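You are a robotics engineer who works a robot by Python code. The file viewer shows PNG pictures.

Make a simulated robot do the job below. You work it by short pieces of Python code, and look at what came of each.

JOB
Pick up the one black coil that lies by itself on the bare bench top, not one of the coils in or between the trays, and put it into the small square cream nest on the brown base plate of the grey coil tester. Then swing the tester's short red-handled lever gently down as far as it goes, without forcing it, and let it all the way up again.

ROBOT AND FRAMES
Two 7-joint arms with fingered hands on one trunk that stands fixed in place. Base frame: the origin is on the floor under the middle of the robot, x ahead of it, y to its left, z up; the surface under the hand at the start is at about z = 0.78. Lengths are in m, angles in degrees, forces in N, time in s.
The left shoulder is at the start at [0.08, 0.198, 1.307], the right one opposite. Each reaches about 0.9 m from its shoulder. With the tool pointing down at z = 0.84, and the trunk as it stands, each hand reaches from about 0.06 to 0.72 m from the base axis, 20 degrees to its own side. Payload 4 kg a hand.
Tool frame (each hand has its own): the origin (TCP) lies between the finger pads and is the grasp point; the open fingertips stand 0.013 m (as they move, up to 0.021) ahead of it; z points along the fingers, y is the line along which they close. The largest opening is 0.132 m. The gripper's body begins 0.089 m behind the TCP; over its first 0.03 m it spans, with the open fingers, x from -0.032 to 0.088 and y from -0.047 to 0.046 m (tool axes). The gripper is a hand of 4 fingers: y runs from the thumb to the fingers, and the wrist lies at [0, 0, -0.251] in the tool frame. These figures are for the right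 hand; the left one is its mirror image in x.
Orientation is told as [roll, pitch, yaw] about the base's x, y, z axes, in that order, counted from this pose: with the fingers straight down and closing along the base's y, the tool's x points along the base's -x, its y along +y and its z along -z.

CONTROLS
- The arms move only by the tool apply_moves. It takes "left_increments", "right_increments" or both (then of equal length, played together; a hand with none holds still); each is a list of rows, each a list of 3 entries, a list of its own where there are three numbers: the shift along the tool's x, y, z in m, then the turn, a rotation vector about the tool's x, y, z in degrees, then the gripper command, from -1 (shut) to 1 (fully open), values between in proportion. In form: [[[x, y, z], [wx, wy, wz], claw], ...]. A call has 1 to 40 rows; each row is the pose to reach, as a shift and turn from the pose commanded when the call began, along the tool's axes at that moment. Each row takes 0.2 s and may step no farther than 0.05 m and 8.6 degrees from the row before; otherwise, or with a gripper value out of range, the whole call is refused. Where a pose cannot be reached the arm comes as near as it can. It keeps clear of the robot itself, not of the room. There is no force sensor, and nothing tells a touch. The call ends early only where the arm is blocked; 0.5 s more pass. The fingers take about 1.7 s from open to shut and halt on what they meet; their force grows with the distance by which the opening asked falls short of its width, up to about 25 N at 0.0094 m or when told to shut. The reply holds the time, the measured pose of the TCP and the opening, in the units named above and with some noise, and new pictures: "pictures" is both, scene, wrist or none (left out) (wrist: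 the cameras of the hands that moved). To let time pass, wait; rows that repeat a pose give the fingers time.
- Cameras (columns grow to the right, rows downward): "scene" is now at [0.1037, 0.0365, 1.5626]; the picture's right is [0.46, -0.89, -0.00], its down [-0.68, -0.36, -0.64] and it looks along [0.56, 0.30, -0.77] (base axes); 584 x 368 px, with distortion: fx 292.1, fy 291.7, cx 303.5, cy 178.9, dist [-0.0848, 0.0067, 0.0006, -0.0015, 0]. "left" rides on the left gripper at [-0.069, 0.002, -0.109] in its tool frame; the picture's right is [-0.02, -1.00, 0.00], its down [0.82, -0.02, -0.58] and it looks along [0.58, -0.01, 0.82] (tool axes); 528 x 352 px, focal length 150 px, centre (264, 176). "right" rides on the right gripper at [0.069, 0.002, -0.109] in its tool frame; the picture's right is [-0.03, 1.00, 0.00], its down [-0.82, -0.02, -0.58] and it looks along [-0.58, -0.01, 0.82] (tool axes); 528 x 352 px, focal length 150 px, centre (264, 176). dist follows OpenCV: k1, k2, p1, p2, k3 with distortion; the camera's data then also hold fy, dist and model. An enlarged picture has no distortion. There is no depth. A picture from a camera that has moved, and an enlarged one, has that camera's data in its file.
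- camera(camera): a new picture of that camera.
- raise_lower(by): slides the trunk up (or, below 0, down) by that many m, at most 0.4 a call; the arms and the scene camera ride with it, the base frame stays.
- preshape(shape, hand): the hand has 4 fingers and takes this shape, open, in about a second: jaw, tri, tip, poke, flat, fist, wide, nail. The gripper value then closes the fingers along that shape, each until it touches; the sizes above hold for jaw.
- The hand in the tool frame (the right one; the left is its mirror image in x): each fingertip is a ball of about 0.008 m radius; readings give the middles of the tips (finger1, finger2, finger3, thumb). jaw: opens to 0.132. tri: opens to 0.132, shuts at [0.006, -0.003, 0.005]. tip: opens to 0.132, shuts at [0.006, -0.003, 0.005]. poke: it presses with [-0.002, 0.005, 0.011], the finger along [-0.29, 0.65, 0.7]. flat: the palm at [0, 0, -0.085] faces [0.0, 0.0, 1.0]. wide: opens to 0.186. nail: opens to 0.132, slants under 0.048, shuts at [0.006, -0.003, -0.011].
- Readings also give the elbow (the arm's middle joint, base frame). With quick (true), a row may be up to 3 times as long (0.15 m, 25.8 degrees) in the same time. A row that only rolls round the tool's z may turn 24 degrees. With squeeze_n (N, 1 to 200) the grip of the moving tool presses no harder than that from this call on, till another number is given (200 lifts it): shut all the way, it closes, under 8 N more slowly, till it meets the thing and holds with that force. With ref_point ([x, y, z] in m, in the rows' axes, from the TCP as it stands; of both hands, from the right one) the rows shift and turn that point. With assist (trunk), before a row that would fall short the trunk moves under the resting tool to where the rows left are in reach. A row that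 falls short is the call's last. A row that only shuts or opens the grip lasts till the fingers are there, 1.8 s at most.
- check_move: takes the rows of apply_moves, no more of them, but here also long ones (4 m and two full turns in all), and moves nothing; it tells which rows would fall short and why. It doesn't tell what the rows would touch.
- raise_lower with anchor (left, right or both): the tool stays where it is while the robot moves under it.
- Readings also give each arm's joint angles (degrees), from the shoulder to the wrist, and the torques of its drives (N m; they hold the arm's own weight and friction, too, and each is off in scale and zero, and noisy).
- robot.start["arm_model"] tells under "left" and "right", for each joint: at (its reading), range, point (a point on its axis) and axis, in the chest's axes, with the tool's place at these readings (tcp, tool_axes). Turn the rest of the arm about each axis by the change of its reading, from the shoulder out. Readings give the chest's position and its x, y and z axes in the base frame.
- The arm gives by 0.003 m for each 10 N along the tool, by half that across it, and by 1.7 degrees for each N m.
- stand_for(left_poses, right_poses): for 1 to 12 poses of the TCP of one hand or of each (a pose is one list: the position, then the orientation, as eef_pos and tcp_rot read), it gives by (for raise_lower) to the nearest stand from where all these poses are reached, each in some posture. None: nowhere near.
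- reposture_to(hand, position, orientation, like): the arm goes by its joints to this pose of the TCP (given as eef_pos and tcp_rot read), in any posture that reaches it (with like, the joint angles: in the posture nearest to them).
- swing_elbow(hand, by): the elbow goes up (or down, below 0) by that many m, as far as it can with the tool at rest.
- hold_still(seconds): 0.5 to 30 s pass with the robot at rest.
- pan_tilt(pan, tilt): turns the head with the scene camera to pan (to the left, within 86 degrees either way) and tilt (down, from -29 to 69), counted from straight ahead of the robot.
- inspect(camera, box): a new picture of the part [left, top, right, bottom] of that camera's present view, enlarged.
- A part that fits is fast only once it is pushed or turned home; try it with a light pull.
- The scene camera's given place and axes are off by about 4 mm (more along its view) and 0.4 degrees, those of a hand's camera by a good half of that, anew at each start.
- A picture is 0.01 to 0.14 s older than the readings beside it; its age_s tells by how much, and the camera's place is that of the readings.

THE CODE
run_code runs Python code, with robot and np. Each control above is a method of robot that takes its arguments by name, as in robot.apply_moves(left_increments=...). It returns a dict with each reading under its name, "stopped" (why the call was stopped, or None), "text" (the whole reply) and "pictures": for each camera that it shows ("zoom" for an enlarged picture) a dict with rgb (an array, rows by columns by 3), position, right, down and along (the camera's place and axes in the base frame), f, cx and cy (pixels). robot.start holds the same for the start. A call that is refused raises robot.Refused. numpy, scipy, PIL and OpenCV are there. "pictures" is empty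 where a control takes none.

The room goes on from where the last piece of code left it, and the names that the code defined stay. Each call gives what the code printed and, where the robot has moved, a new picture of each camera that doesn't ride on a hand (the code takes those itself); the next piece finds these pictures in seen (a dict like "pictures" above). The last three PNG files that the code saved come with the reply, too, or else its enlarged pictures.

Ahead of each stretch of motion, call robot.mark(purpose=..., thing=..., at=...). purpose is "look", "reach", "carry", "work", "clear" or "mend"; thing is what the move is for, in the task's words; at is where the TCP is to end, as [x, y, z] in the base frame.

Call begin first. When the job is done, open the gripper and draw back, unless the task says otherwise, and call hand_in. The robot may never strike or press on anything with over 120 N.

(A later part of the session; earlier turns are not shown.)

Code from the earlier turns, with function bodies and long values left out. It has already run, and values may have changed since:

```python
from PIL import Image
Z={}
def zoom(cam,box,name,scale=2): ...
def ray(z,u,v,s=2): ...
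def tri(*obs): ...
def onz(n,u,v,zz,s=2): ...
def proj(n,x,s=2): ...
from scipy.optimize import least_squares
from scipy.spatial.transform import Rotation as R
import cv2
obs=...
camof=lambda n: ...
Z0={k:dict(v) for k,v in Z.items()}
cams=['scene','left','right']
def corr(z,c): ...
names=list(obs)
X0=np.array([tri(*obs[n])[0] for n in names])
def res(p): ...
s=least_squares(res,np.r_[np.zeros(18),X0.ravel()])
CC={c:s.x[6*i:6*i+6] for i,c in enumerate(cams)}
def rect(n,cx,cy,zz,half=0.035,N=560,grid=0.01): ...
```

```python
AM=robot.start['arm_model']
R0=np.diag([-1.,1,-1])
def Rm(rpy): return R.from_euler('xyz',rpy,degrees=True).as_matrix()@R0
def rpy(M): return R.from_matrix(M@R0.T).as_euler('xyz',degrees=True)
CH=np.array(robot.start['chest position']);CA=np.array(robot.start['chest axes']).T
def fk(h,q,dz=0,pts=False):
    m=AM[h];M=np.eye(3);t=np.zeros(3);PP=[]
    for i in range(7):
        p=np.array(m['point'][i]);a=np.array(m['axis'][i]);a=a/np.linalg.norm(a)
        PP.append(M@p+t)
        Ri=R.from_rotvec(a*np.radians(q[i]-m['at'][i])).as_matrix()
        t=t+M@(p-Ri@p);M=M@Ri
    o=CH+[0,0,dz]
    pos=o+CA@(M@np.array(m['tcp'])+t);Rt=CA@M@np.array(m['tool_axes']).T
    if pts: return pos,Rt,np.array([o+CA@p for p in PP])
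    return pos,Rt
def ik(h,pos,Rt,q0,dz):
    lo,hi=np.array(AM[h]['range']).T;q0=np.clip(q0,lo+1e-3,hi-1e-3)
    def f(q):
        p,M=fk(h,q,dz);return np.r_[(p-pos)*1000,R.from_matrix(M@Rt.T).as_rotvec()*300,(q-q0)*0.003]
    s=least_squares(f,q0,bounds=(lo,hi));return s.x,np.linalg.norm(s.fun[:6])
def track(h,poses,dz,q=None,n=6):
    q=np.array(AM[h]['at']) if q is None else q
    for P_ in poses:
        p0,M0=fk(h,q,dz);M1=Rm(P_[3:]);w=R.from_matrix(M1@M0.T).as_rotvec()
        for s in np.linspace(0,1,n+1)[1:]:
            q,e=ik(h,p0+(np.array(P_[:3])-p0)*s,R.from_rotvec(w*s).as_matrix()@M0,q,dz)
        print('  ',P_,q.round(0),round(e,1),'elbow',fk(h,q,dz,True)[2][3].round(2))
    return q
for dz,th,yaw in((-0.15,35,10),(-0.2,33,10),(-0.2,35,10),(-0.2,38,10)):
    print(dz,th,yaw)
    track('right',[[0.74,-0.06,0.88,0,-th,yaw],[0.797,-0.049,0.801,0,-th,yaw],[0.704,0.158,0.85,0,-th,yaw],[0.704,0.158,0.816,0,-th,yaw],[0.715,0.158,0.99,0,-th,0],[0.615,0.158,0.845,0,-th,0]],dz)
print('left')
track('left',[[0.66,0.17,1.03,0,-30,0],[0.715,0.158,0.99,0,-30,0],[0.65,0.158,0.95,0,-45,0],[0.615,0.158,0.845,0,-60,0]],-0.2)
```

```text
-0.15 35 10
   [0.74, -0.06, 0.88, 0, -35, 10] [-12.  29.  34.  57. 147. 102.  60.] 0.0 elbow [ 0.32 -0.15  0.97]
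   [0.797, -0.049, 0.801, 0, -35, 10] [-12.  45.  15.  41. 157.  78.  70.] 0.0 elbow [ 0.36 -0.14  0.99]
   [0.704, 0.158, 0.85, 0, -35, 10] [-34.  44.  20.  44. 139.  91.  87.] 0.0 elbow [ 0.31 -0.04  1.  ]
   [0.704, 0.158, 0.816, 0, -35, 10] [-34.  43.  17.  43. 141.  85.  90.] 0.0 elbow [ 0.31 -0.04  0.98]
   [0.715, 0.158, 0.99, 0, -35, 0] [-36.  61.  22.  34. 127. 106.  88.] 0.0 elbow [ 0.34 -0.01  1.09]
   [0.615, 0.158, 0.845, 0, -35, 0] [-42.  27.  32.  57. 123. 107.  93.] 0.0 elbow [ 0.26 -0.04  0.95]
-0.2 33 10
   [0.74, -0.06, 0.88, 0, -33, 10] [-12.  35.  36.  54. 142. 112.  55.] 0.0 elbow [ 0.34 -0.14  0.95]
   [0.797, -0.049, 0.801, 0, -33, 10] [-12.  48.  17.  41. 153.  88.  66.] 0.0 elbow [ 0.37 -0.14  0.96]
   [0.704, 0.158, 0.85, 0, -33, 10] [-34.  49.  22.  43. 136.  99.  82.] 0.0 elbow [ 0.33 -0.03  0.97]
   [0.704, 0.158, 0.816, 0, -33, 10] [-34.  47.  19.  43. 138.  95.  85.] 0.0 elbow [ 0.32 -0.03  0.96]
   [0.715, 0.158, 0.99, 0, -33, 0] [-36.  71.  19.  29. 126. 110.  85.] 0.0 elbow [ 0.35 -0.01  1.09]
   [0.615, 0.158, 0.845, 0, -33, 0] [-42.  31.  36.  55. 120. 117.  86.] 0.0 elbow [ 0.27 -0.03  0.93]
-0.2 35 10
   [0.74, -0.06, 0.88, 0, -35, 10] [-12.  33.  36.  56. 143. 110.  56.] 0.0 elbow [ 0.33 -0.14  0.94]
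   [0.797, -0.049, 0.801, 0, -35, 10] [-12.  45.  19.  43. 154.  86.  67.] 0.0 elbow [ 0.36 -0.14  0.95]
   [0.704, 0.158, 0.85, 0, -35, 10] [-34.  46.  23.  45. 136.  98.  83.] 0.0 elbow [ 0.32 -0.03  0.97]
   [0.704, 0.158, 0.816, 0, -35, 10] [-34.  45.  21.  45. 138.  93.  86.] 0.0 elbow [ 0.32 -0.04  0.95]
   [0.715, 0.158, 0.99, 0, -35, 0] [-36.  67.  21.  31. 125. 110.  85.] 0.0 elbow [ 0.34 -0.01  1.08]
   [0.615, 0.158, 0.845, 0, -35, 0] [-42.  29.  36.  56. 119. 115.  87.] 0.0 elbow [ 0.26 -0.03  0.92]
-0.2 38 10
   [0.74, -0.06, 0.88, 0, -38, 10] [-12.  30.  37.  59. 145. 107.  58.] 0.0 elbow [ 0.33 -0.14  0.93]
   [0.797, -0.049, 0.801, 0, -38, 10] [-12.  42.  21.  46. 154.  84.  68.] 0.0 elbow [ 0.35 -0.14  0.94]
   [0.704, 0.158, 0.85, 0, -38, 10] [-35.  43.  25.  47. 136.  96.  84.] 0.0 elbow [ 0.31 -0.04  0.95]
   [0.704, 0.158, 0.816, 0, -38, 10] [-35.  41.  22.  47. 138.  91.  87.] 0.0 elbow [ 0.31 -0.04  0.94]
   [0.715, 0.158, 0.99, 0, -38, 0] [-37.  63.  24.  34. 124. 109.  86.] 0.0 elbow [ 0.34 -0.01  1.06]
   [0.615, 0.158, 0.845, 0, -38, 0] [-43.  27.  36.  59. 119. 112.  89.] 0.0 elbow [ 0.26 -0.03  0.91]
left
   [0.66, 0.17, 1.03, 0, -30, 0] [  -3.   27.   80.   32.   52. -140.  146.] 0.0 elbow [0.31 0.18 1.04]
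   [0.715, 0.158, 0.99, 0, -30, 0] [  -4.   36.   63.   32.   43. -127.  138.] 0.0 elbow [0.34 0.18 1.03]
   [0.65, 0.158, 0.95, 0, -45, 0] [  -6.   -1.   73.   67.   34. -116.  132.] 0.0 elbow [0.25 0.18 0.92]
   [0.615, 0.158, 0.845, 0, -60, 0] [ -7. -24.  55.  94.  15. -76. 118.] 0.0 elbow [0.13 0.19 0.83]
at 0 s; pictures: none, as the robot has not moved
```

```python
robot.mark(purpose='reach',thing='lone black coil',at=[0.797,-0.049,0.803])
r=robot.raise_lower(by=-0.18);print(r['text'])
r=robot.preshape(shape='tip',hand='right');print(r['text'])
last=r
def cam(c,name,scale=2):
    z=robot.camera(camera=c)['pictures'][c];Z[name]=z;h,w=z['rgb'].shape[:2]
    Image.fromarray(z['rgb']).resize((w*scale,h*scale),Image.LANCZOS).save(f'{name}.png');return z
cam('right','rA');cam('left','lA')
```

```text
t: 2.7
left_eef_pos: [0.5465, 0.3277, 0.9305]
left_tcp_rot: [0.0, 0.2, -0.2]
left_finger_gap: 0.1319
left_shape: jaw
left_fingertips: [[-0.0181, 0.074, 0.0047], [0.0186, 0.0743, 0.0051], [0.0177, -0.0735, 0.0048], [-0.0179, -0.0737, 0.0045]]
left_joint angles: [15.6, 18.6, 95.0, 4.2, 72.7, -162.4, 147.1]
left_joint torques: [-0.6, 13.44, 10.12, 7.98, -0.11, 0.17, 0.08]
left_elbow: [0.2646, 0.2492, 1.0717]
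right_eef_pos: [0.6222, -0.1833, 0.9312]
right_tcp_rot: [0.0, 0.1, -0.1]
right_finger_gap: 0.1319
right_shape: jaw
right_fingertips: [[0.0169, 0.0743, 0.0047], [-0.0178, 0.0733, 0.0054], [-0.0178, -0.0738, 0.0046], [0.0182, -0.0737, 0.0056]]
right_joint angles: [-1.5, 36.1, 67.7, 14.6, 105.1, 164.6, 16.6]
right_joint torques: [1.19, 16.52, 8.78, 4.22, 0.21, -0.04, -0.21]
right_elbow: [0.3351, -0.1918, 1.0717]
trunk travel left (down, up): [-0.537, 0.303]
chest position: [0.004, 0.0003, 1.1329]
chest axes: [[1.0, 0.0, -0.0031], [0.0, 1.0, -0.0004], [0.0031, 0.0004, 1.0]]
head pan, tilt: [27.6, 50.3]
t: 3.6
left_eef_pos: [0.5466, 0.3276, 0.93]
left_tcp_rot: [0.0, 0.2, -0.1]
left_finger_gap: 0.1319
left_shape: jaw
left_fingertips: [[-0.0181, 0.074, 0.0047], [0.0186, 0.0743, 0.0051], [0.0177, -0.0735, 0.0048], [-0.0179, -0.0737, 0.0045]]
left_joint angles: [15.6, 18.6, 94.9, 4.3, 72.7, -162.3, 147.0]
left_joint torques: [-0.45, 13.84, 10.2, 7.8, -0.01, 0.09, 0.13]
left_elbow: [0.2676, 0.2521, 1.0733]
right_eef_pos: [0.6219, -0.1835, 0.9313]
right_tcp_rot: [0.0, 0.1, -0.1]
right_finger_gap: 0.1319
right_shape: tip
right_fingertips: [[0.0169, 0.0743, 0.0047], [-0.0178, 0.0733, 0.0054], [-0.0178, -0.0738, 0.0046], [0.0182, -0.0737, 0.0056]]
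right_joint angles: [-1.5, 36.0, 67.6, 14.7, 105.2, 164.5, 16.6]
right_joint torques: [1.35, 16.78, 8.8, 3.32, 0.14, 0.19, -0.26]
right_elbow: [0.3329, -0.1891, 1.0692]
trunk travel left (down, up): [-0.542, 0.298]
chest position: [0.004, 0.0003, 1.133]
chest axes: [[1.0, 0.0, -0.0032], [0.0, 1.0, -0.0004], [0.0032, 0.0004, 1.0]]
head pan, tilt: [27.6, 50.3]
at 4 s; pictures: scene, rA.png, lA.png
```

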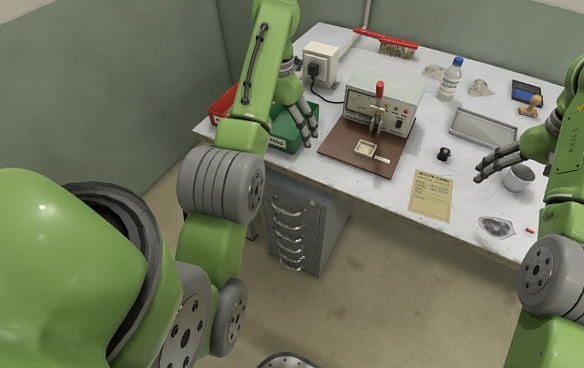

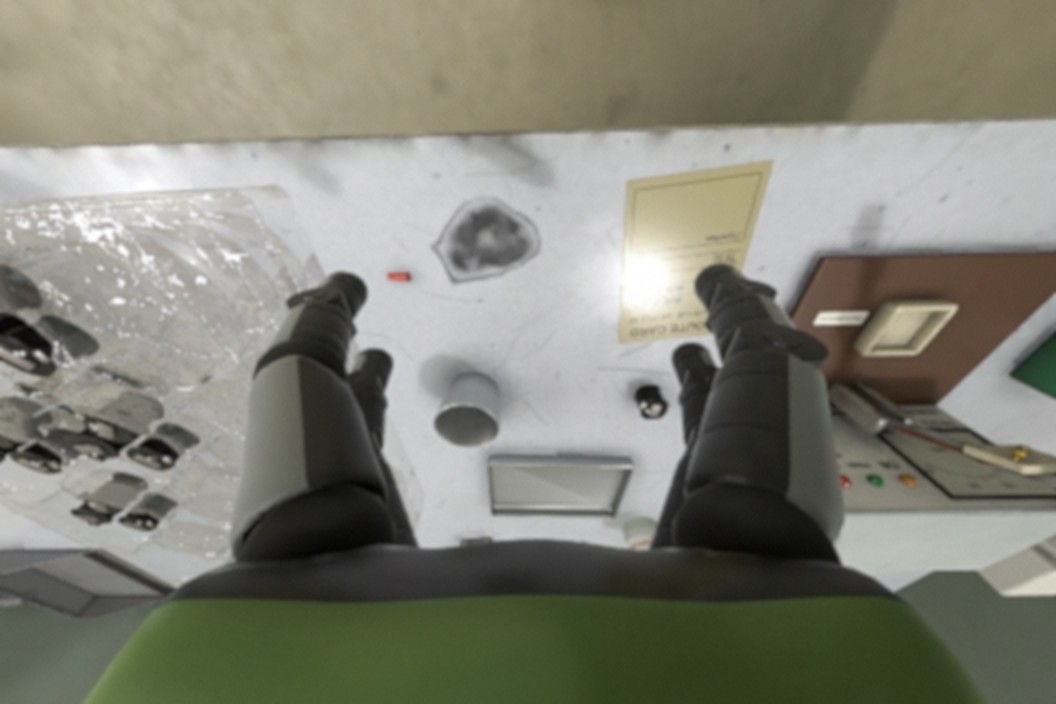

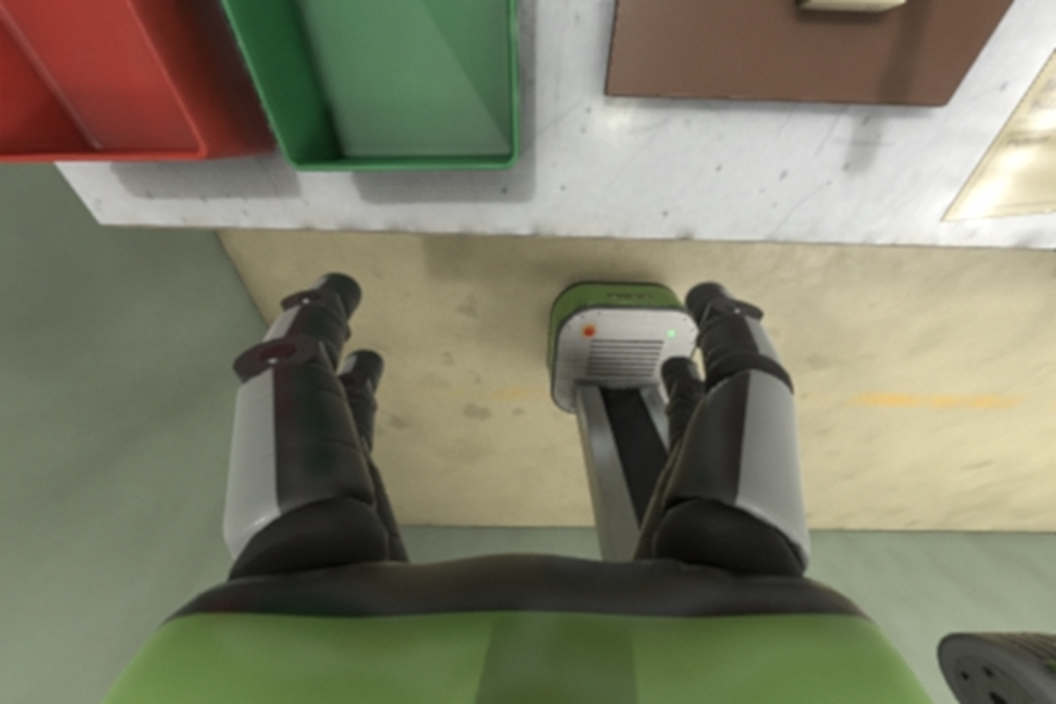

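```python
zoom('right',[405,175,528,257],'r4')
zoom('right',[305,185,347,215],'r5')
zoom('scene',[345,75,415,170],'s1')
```

```text
r4 {'f': 644.4, 'cx': -605.3, 'cy': 4.3} (528, 352)
r5 {'f': 1761.2, 'cx': -463.5, 'cy': -105.6} (528, 352)
s1 {'f': 1111.2, 'cx': -5.2, 'cy': 406.1} (584, 372)
at 4 s; pictures: r4.png, r5.png, s1.png
```

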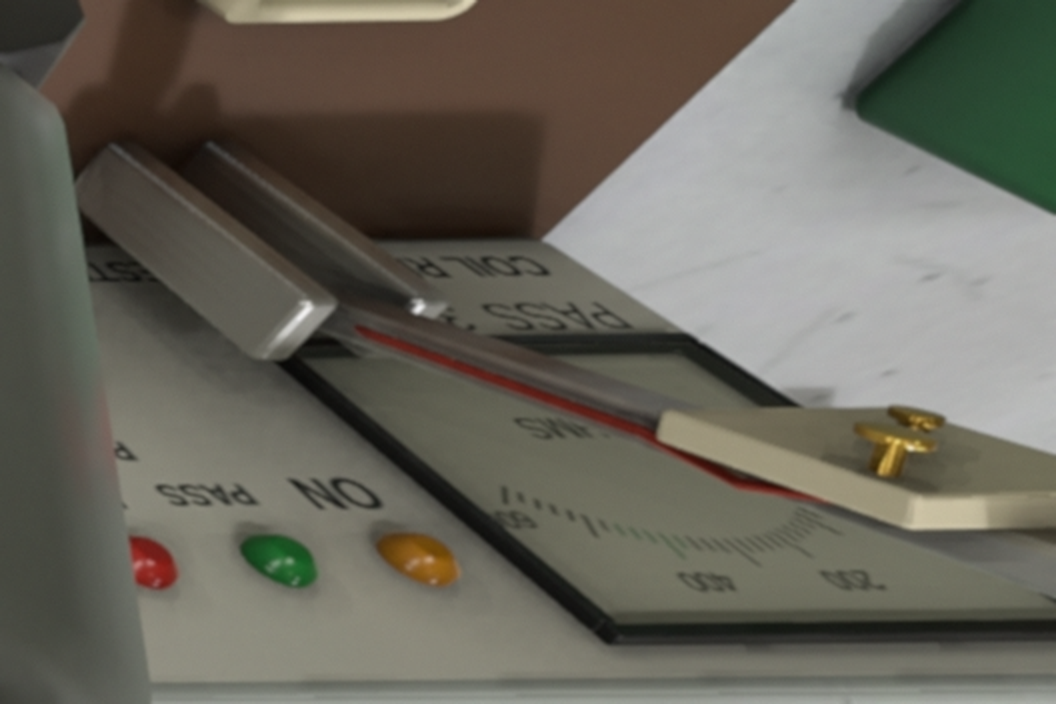

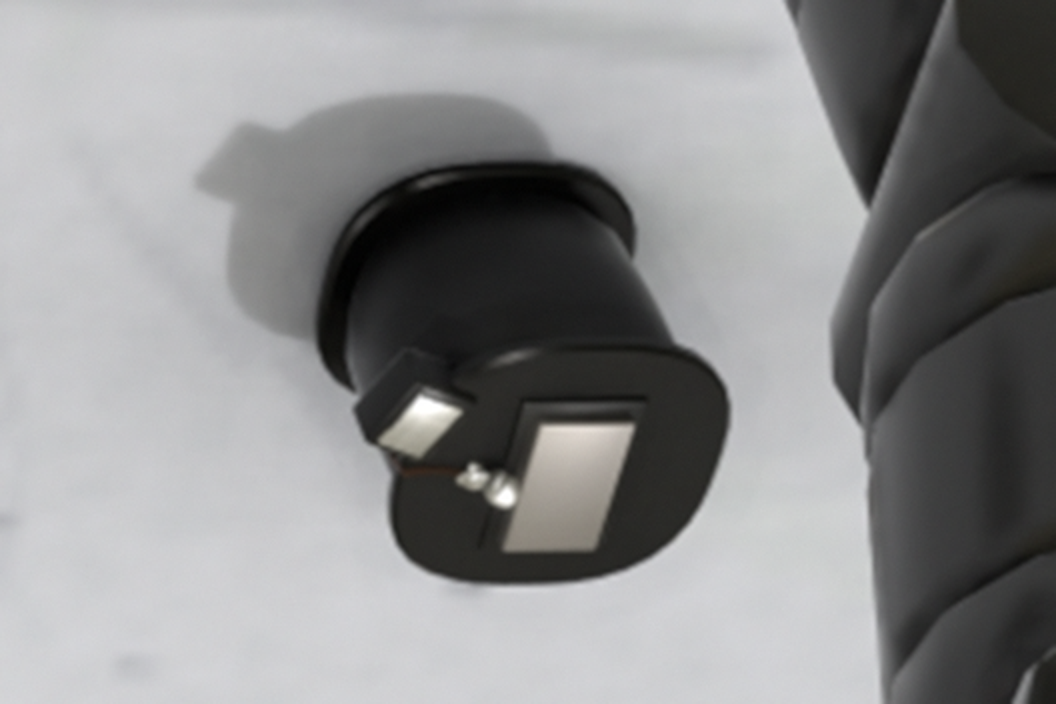

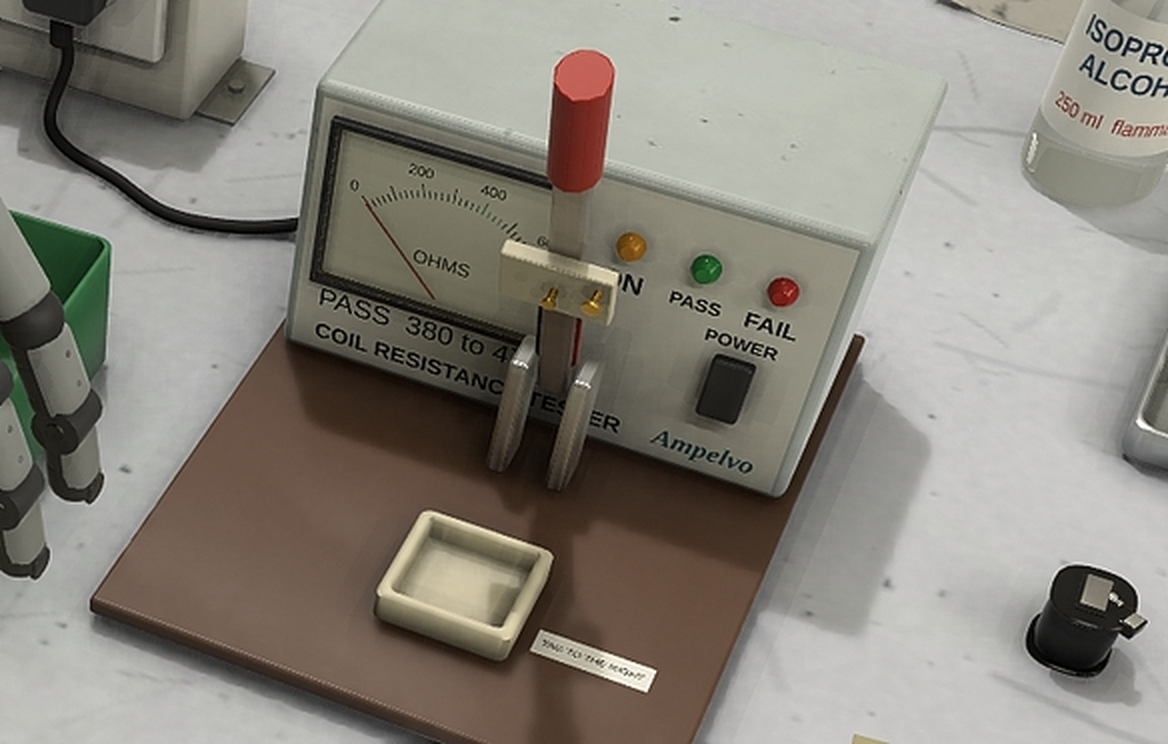

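```python
for k in ('r4','r5','s1','rA','lA'): Z[k]=corr(Z[k],CC[camof(k)])
for a,b,g in (((545,362),(541,423),(625,386)),((618,362),(636,423),(551,359)),((600,477),(596,551),(581,264)),((528,477),(502,551),(654,289))):
    print('core corner',tri(('r3',*a),('r5',*b),('g',*g)))
print('core',tri(('r3',573,420),('r5',569,487),('g',603,325),('s1',1097,592)))
print('tag',tri(('r3',462,364),('r5',420,424),('g',712,417),('s1',1135,622)))
print('pin1',tri(('e',546,425),('r1',484,459),('r4',916,416),('s1',547,304)))
print('pin2',tri(('e',614,441),('r1',459,459),('r4',894,436),('s1',591,307)))
print('htop',tri(('e',582,145),('r1',912,557),('s1',584,75)))
print('postR front bottom',tri(('e',576,667),('r4',118,143),('s1',555,489)))
print('postL front bottom',tri(('e',478,630),('r4',212,143),('s1',495,471)))
print('postR front top',tri(('e',615,511),('r4',322,300),('s1',580,386)))
print('postL front top',tri(('e',514,474),('r4',432,303),('s1',519,362)))
print('postR back top',tri(('e',640,460),('r4',272,357),('s1',593,361)))
print('ON lamp',tri(('e',692,297),('r4',418,558),('s1',630,247)))
def ony(n,u,v,yy,s=2):
    p,d=ray(Z[n],u,v,s); return (p+d*(yy-p[1])/d[1]).round(4)
print('handle low end centre',ony('r1',680,528,0.158),'top',ony('r1',912,557,0.158),'radius edges',ony('r1',900,522,0.158),ony('r1',900,591,0.158))
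print('bar', ony('r1',640,524,0.158),ony('r1',500,508,0.158),ony('r4',345,320,0.158),ony('r4',640,415,0.158))
```

```text
core corner (array([ 0.79  , -0.0538,  0.8087]), [np.float64(0.4), np.float64(0.9), np.float64(0.7)])
core corner (array([ 0.7903, -0.0448,  0.8086]), [np.float64(0.3), np.float64(1.0), np.float64(0.8)])
core corner (array([ 0.807 , -0.0447,  0.8087]), [np.float64(0.3), np.float64(1.2), np.float64(0.9)])
core corner (array([ 0.8069, -0.0536,  0.8086]), [np.float64(0.4), np.float64(1.1), np.float64(0.8)])
core (array([ 0.7978, -0.0497,  0.8092]), [np.float64(0.2), np.float64(1.0), np.float64(1.0), np.float64(0.8)])
tag (array([ 0.7899, -0.0646,  0.8085]), [np.float64(0.4), np.float64(1.1), np.float64(0.8), np.float64(1.1)])
pin1 (array([0.7364, 0.1574, 0.9068]), [np.float64(0.6), np.float64(0.2), np.float64(0.8), np.float64(0.6)])
pin2 (array([0.7325, 0.1421, 0.9133]), [np.float64(0.8), np.float64(0.3), np.float64(0.7), np.float64(0.6)])
htop (array([0.7029, 0.1562, 1.0137]), [np.float64(0.7), np.float64(0.1), np.float64(0.8)])
postR front bottom (array([0.7758, 0.1453, 0.7946]), [np.float64(0.8), np.float64(0.6), np.float64(0.4)])
postL front bottom (array([0.7768, 0.1698, 0.7935]), [np.float64(0.7), np.float64(1.0), np.float64(0.6)])
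postR front top (array([0.776 , 0.1458, 0.8466]), [np.float64(0.6), np.float64(0.3), np.float64(0.9)])
postL front top (array([0.7771, 0.17  , 0.8469]), [np.float64(0.4), np.float64(0.4), np.float64(0.2)])
postR back top (array([0.7938, 0.1462, 0.8463]), [np.float64(0.5), np.float64(1.2), np.float64(1.6)])
ON lamp (array([0.8068, 0.1458, 0.8879]), [np.float64(0.7), np.float64(0.7), np.float64(0.4)])
handle low end centre [0.7244 0.158  0.9681] top [0.7038 0.158  1.0127] radius edges [0.698  0.158  1.0062] [0.7117 0.158  1.0155]
bar [0.729  0.158  0.9587] [0.7475 0.158  0.92  ] [0.7847 0.158  0.8453] [0.7636 0.158  0.8868]
at 4 s; pictures: none, as the robot has not moved
```

```python
from scipy.interpolate import CubicSpline
CMD={'right':[np.array([0.622,-0.183,0.9312]),Rm([0,0.1,-0.1]),1.0],'left':[np.array([0.5464,0.3276,0.9303]),Rm([0,0.15,-0.1]),1.0]}
gv=lambda w:float(np.clip(w/0.066-1,-1,1))
def torows(h,seq):
    p0,M0,_=CMD[h]
    return [[(M0.T@(p-p0)).round(5).tolist(),np.degrees(R.from_matrix(M0.T@M).as_rotvec()).round(3).tolist(),float(g)] for p,M,g in seq]
def path(h,wps,n,ease=True):
    p0,M0,g0=CMD[h]
    Ps=[p0]+[np.array(w[0],float) for w in wps];Ws=[np.zeros(3)]+[R.from_matrix(w[1]@M0.T).as_rotvec() for w in wps];Gs=[g0]+[w[2] for w in wps]
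    d=np.r_[0,np.cumsum([max(np.linalg.norm(Ps[i+1]-Ps[i]),0.25*np.linalg.norm(Ws[i+1]-Ws[i]),1e-4) for i in range(len(wps))])];d/=d[-1]
    from scipy.interpolate import PchipInterpolator as PI
    fp=PI(d,np.array(Ps));fw=PI(d,np.array(Ws))
    t=np.arange(1,n+1)/n;s=0.6*(3*t**2-2*t**3)+0.4*t if ease else t
    return [(fp(x),R.from_rotvec(fw(x)).as_matrix()@M0,float(np.interp(x,d,Gs))) for x in s]
def show(r,hs):
    print('t',r['t'],'stopped',r['stopped'])
    for h in hs:
        print(h,r[h+'_eef_pos'],r[h+'_tcp_rot'],'cmd',CMD[h][0].round(4),rpy(CMD[h][1]).round(1),'gap',r[h+'_finger_gap'],'\n tips',r[h+'_fingertips'],'\n q',r[h+'_joint angles'],'\n tq',r[h+'_joint torques'],'chest z',r['chest position'][2])
def go(seqs,check=False,**kw):
    global last
    a={h+'_increments':torows(h,s) for h,s in seqs.items()}
    if check: print(robot.check_move(**a)['text']);return
    r=robot.apply_moves(**a,**kw);last=r
    for h,s in seqs.items(): CMD[h]=[np.array(s[-1][0]),s[-1][1],s[-1][2]]
    show(r,seqs.keys())
    if r['stopped']: print(r['text'])
    return r
MG=Rm([0,-35,10]);PIN=np.array([0.018,0,0.008])
coil=np.array([0.7975,-0.0495,0.800])
tg=coil-MG@PIN
pre=tg-MG[:,2]*0.05
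print(tg,pre)
seq=path('right',[(pre,MG,gv(0.056))],9)
go({'right':seq+[(tg,MG,gv(0.056))]},check=True)
```

```text
[ 0.80750183 -0.04773641  0.81687759] [ 0.7792587  -0.05271643  0.85783519]
every row is in reach
right fingertips at the last pose, as now bent (base frame): [[0.782, 0.023, 0.803], [0.811, 0.028, 0.824], [0.837, -0.118, 0.824], [0.808, -0.123, 0.803]]
at 4 s; pictures: scene
```

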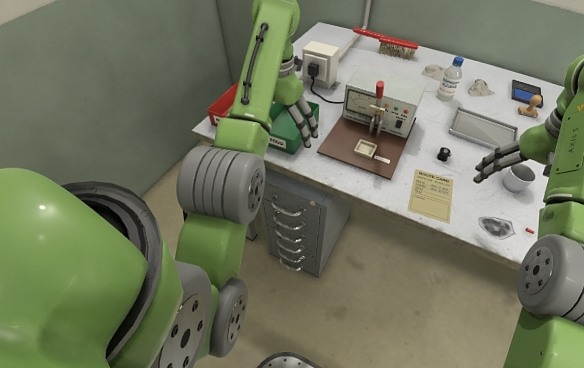

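```python
robot.mark(purpose='reach',thing='lone black coil',at=tg.round(3).tolist())
r=go({'right':seq})
cam('right','rB');zoom('scene',[395,85,515,180],'s2')
```

```text
t 6.6 stopped None
right [0.7789, -0.053, 0.8573] [-0.1, -34.8, 10.0] cmd [ 0.7793 -0.0527  0.8578] [  0. -35.  10.] gap 0.0557 
 tips [[0.018, 0.0349, 0.0051], [-0.0173, 0.0349, 0.0047], [-0.0176, -0.0354, 0.0044], [0.0181, -0.0352, 0.0054]] 
 q [-12.1, 39.9, 26.9, 48.8, 149.4, 96.5, 62.7] 
 tq [1.71, 18.13, 10.67, 5.07, 0.11, -0.24, -0.23] chest z 1.1293
s2 {'f': 1073.9, 'cx': -292.1, 'cy': 368.2} (584, 372)
at 7 s; pictures: scene, rB.png, s2.png
```

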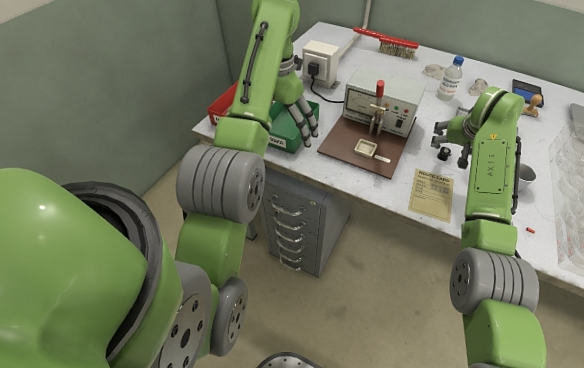

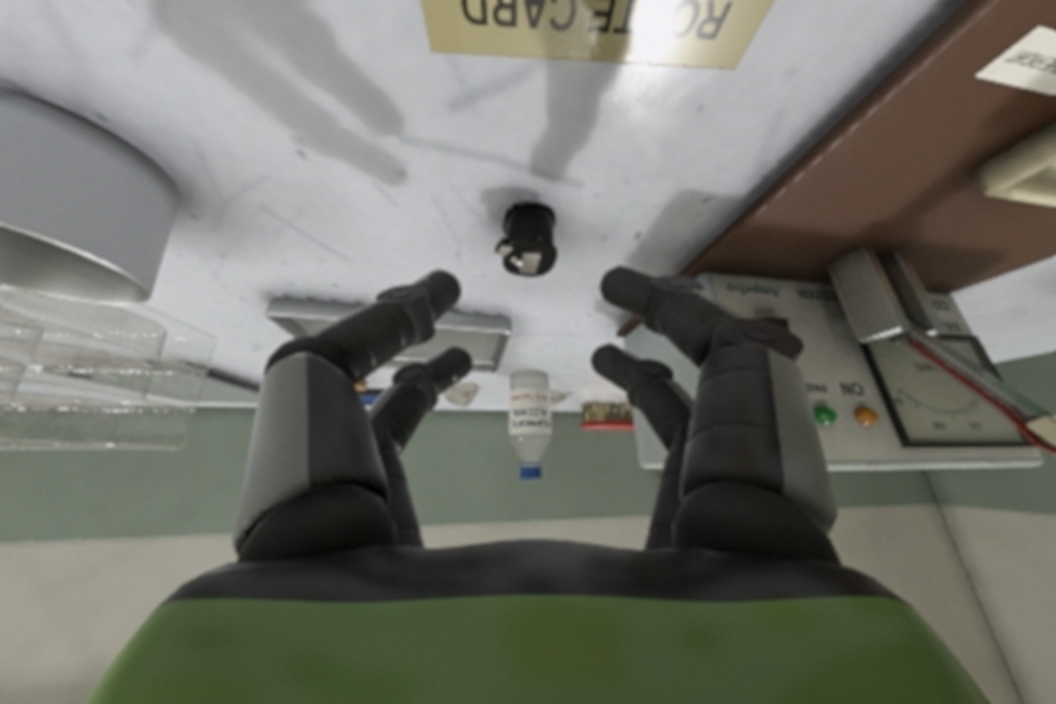

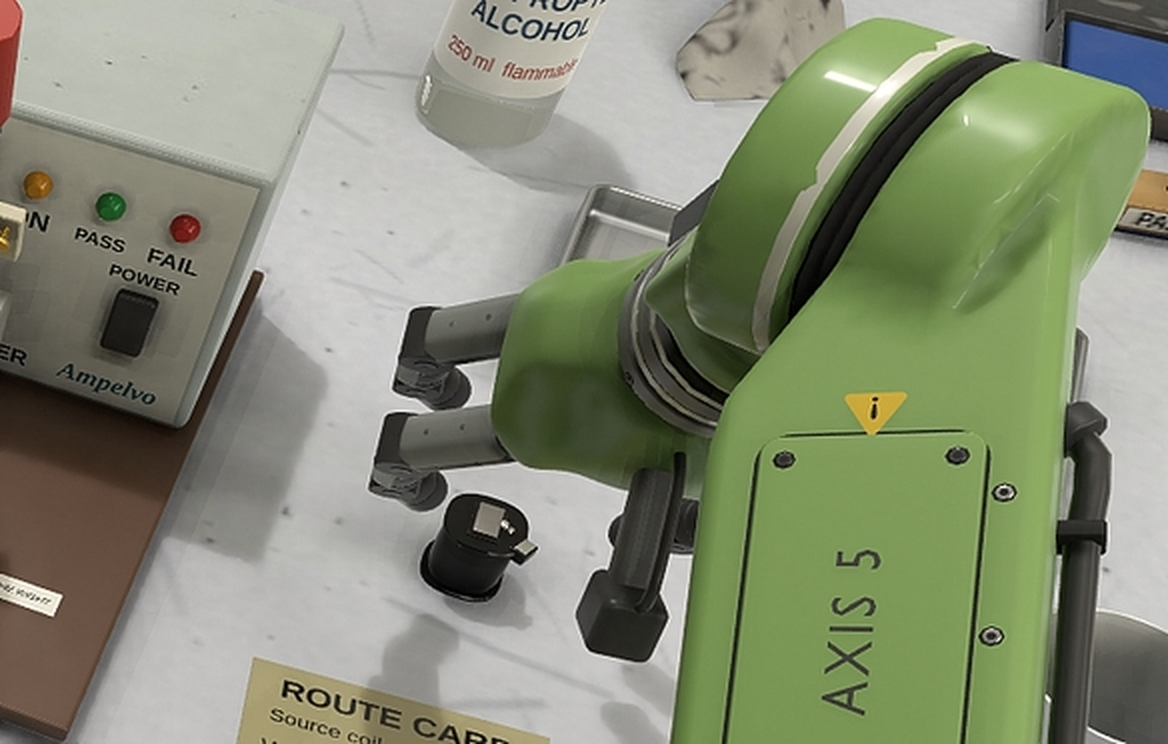

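```python
def pose(r,h): return np.array(r[h+'_eef_pos']),Rm(r[h+'_tcp_rot'])
def coilpts(c,yaw=0,zs=(0.001,0.026),a=0.015,n=2.7):
    t=np.linspace(0,2*np.pi,60);x=a*np.sign(np.cos(t))*np.abs(np.cos(t))**(2/n);y=a*np.sign(np.sin(t))*np.abs(np.sin(t))**(2/n)
    Rz=R.from_euler('z',yaw,degrees=True).as_matrix()
    out=[np.array(c)+np.c_[x,y,np.full(60,z)]@Rz.T for z in zs]
    out.append(np.array(c)+np.array([[.0085,.0045,.028],[.0085,-.0045,.028],[-.0085,-.0045,.028],[-.0085,.0045,.028],[.0085,.0045,.028]])@Rz.T)
    return out
def overlay(n,lines=(),balls=(),name=None):
    im=np.array(Image.open(n+'.png').convert('RGB'));im=(255*(im/255.)**0.7).astype('u1').copy()
    for L in lines:
        cv2.polylines(im,[np.array([proj(n,p) for p in L]).round().astype('i4')],False,(0,255,255),1,cv2.LINE_AA)
    for b in balls:
        u=proj(n,b);w=(b-Z[n]['position'])@Z[n]['along']
        cv2.circle(im,tuple(int(round(x)) for x in u),int(2*Z[n]['f']*0.008/w),(255,255,0),1,cv2.LINE_AA)
    Image.fromarray(im).save((name or n+'_o')+'.png')
def tips(r,h):
    p,M=pose(r,h);return [p+M@np.array(t) for t in r[h+'_fingertips']]
zoom('right',[195,95,335,195],'r6')
overlay('r6',coilpts([0.7975,-0.0495,0.781]),tips(last,'right'))
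print(tips(last,'right'))
```

```text
r6 {'f': 528.4, 'cx': 260.5, 'cy': 285.1} (528, 352)
[array([ 0.76118575, -0.0206942 ,  0.84278928]), array([ 0.78950701, -0.01569969,  0.86326393]), array([ 0.80171939, -0.08493017,  0.86378224]), array([ 0.77337754, -0.08972629,  0.84258633])]
at 7 s; pictures: r6.png, r6_o.png
```

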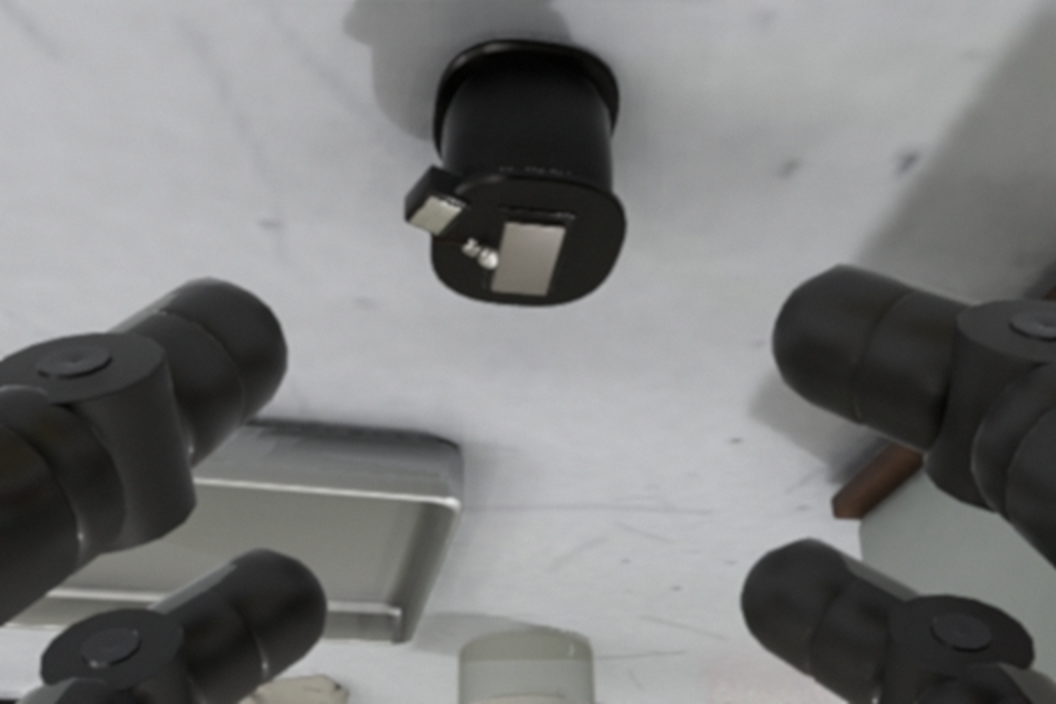

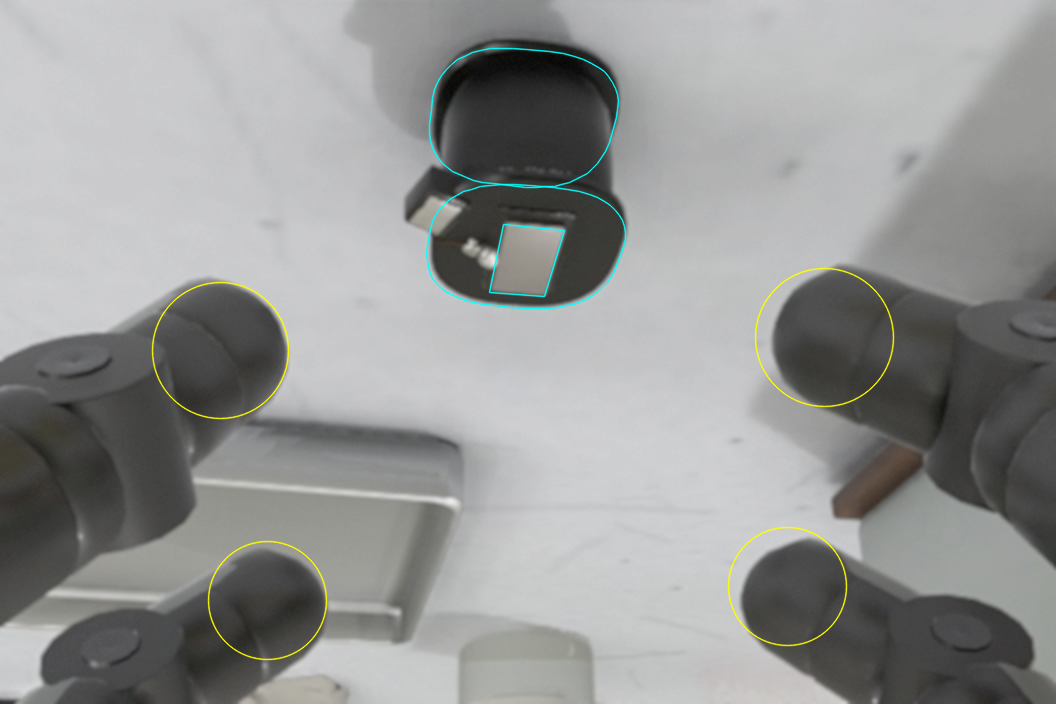

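```python
PIN=np.array([0.018,0.0008,0.005])
coil=np.array([0.7977,-0.0493,0.7998])
tg=coil-MG@PIN
seq=path('right',[(tg,MG,gv(0.046))],5)+[(tg,MG,-1.0)]
r=go({'right':seq},squeeze_n=10)
print(np.round(tips(r,'right'),4))
zoom('right',[195,115,335,215],'r7');overlay('r7',coilpts([0.7975,-0.0495,0.781]),tips(r,'right'))
zoom('scene',[415,125,485,175],'s3')
```

```text
t 9.3 stopped None
right [0.8098, -0.0478, 0.8159] [-0.1, -35.1, 9.9] cmd [ 0.8095 -0.048   0.8142] [ -0. -35.  10.] gap 0.0211 
 tips [[0.0175, 0.0234, 0.0062], [-0.0174, 0.0144, 0.0047], [-0.018, -0.0149, 0.0054], [0.0182, -0.021, 0.0065]] 
 q [-12.0, 48.2, 16.4, 40.4, 155.0, 82.8, 68.4] 
 tq [0.83, 19.88, 10.07, 4.95, 0.19, -0.41, -0.21] chest z 1.1293
[[ 0.7952 -0.0266  0.8007]
 [ 0.824  -0.0307  0.822 ]
 [ 0.8299 -0.0594  0.8219]
 [ 0.8024 -0.0704  0.8001]]
r7 {'f': 528.4, 'cx': 260.5, 'cy': 214.7} (528, 352)
s3 {'f': 2078.1, 'cx': -783.3, 'cy': 400.4} (584, 372)
at 9 s; pictures: scene, r7.png, r7_o.png, s3.png
```

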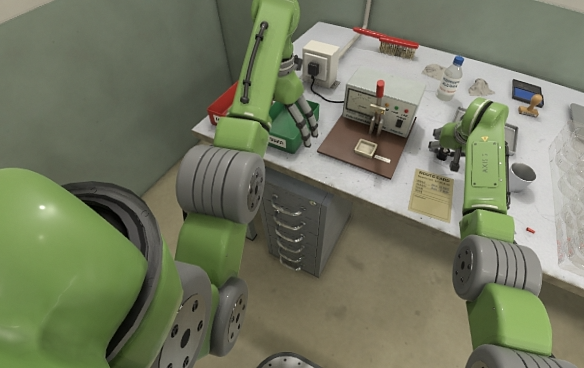

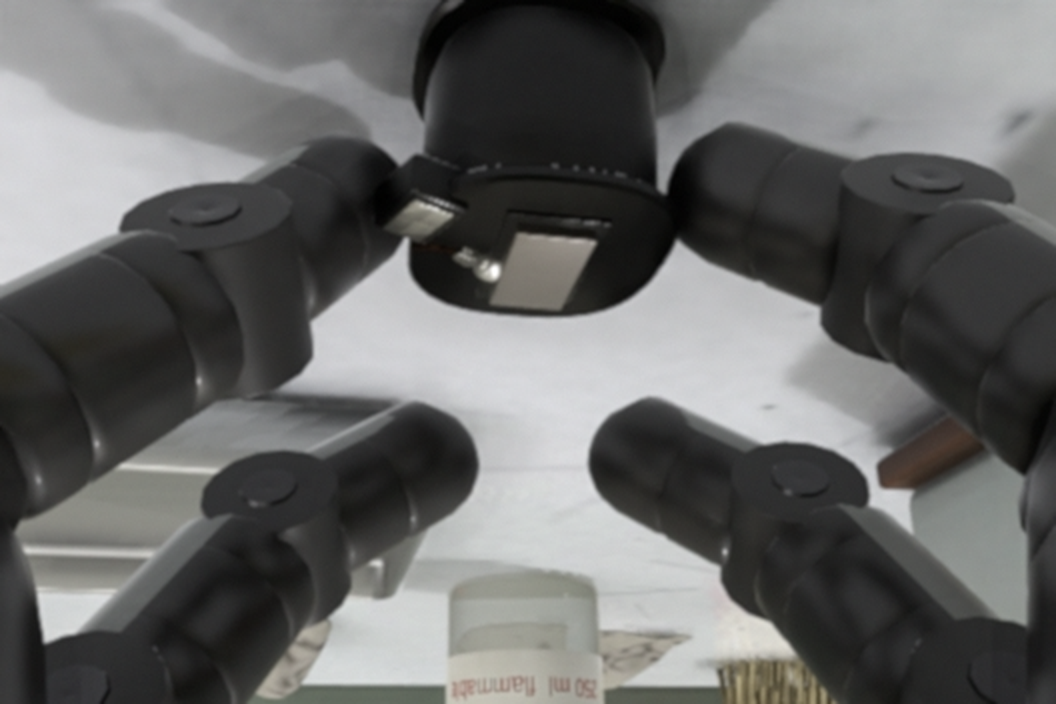

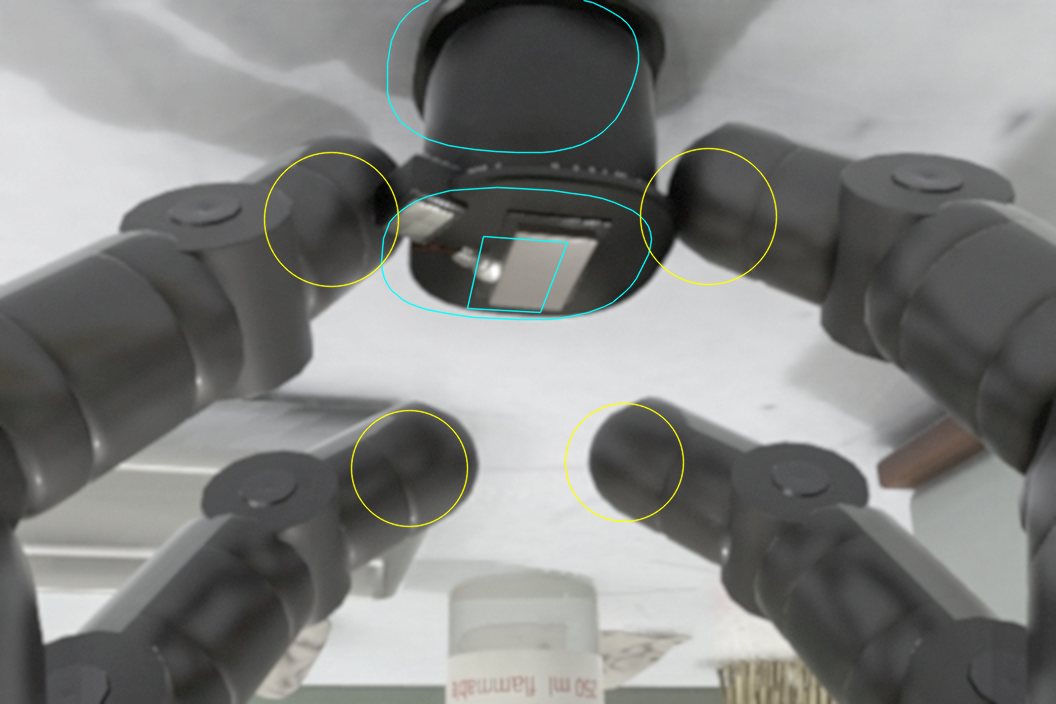

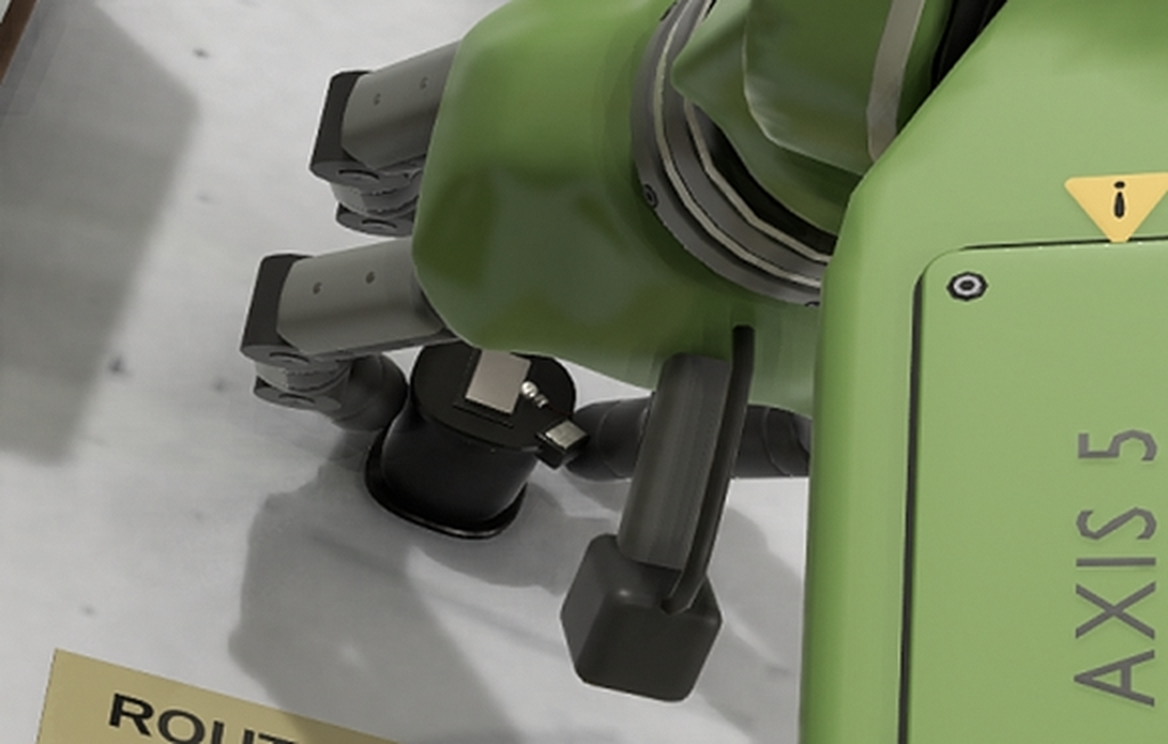

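```python
cs=np.array([onz('r7',u,v,0.809) for u,v in((516,231),(598,237),(566,310),(490,305))]);print(cs)
cc=cs.mean(0);ax=(cs[2]+cs[3]-cs[0]-cs[1]);ay=cs[1]+cs[2]-cs[0]-cs[3]
yawc=(np.degrees(np.arctan2(ax[1],ax[0]))*2+np.degrees(np.arctan2(-ay[0],ay[1])))/3
print(cc,np.degrees(np.arctan2(ax[1],ax[0])),np.degrees(np.arctan2(-ay[0],ay[1])))
pm,Mm=pose(last,'right')
cb=np.array([cc[0],cc[1],0.781]);CT=Mm.T@(cb-pm);print('coil bottom in tool',CT)
MP=Rm([0,-35,10-yawc]);print(yawc)
T=lambda c,M=MP:np.array(c)-M@CT
NEST=np.array([0.7038,0.1583,0.7965])
wps=[(CMD['right'][0]+[-0.004,0,0.022],MG,-1),(T([0.74,-0.015,0.828],MG),MG,-1),(T([0.682,0.075,0.828]),MP,-1),(T([0.680,0.14,0.821]),MP,-1),(T([0.7028,0.158,0.8135]),MP,-1)]
seq=path('right',wps,16)
for p,M,g in seq: print((p+M@CT).round(3), 'pin gap', round(float(-M[:,0]@(np.array([0.7325,0.142,0.9133])-p))-0.039,3))
go({'right':seq},check=True)
```

```text
[[ 0.7875 -0.0507  0.809 ]
 [ 0.7876 -0.0419  0.809 ]
 [ 0.8052 -0.0419  0.809 ]
 [ 0.8049 -0.0513  0.809 ]]
[ 0.7963  -0.04645  0.809  ] -0.9821171632241896 -1.2590452071754785
coil bottom in tool [0.03075834 0.00368766 0.0210335 ]
-1.0744265112079525
[ 0.795 -0.047  0.79 ] pin gap -0.022
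[ 0.792 -0.047  0.801] pin gap -0.027
[ 0.784 -0.044  0.811] pin gap -0.026
[ 0.768 -0.035  0.82 ] pin gap -0.02
[ 0.749 -0.022  0.827] pin gap -0.01
[ 0.733 -0.009  0.828] pin gap 0.0
[0.717 0.009 0.828] pin gap 0.011
[0.701 0.029 0.828] pin gap 0.022
[0.689 0.05  0.828] pin gap 0.029
[0.682 0.072 0.828] pin gap 0.031
[0.681 0.094 0.827] pin gap 0.029
[0.68  0.116 0.825] pin gap 0.027
[0.68  0.134 0.822] pin gap 0.026
[0.682 0.145 0.819] pin gap 0.024
[0.693 0.153 0.816] pin gap 0.016
[0.703 0.158 0.814] pin gap 0.009
every row is in reach
right fingertips at the last pose, as now bent (base frame): [[0.699, 0.177, 0.834], [0.729, 0.175, 0.855], [0.735, 0.145, 0.855], [0.708, 0.134, 0.834]]
at 9 s; pictures: scene
```

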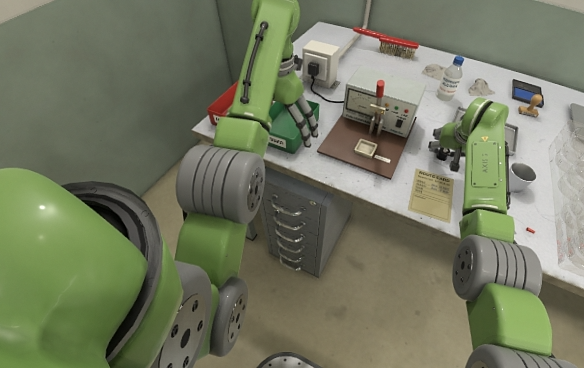

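```python
robot.mark(purpose='carry',thing='black coil into the cream nest',at=T(NEST).round(3).tolist())
r=go({'right':seq})
def box(c,h,zz): return np.array([[c[0]+a*h,c[1]+b*h,zz] for a,b in((1,1),(1,-1),(-1,-1),(-1,1),(1,1))])
zoom('right',[195,75,335,195],'r8')
pm,Mm=pose(r,'right')
overlay('r8',coilpts(pm+Mm@CT)+[box(NEST,0.0213,0.806),box(NEST,0.0265,0.805)],tips(r,'right'))
zoom('scene',[335,110,405,170],'s4')
```

```text
t 13.0 stopped None
right [0.7167, 0.1559, 0.8491] [-0.3, -35.1, 11.5] cmd [0.7164 0.1569 0.8484] [  0.  -35.   11.1] gap 0.0165 
 tips [[0.0171, 0.0212, 0.0052], [-0.0183, 0.0043, 0.0038], [-0.0176, -0.0047, 0.0044], [0.0178, -0.0204, 0.0054]] 
 q [-33.5, 46.4, 20.5, 44.0, 139.0, 93.3, 83.1] 
 tq [1.15, 19.59, 11.07, 5.67, 0.0, -0.35, -0.27] chest z 1.1305
r8 {'f': 440.3, 'cx': 261.1, 'cy': 296.3} (528, 352)
s4 {'f': 1775.1, 'cx': -117.8, 'cy': 426.4} (584, 372)
at 13 s; pictures: scene, r8.png, r8_o.png, s4.png
```

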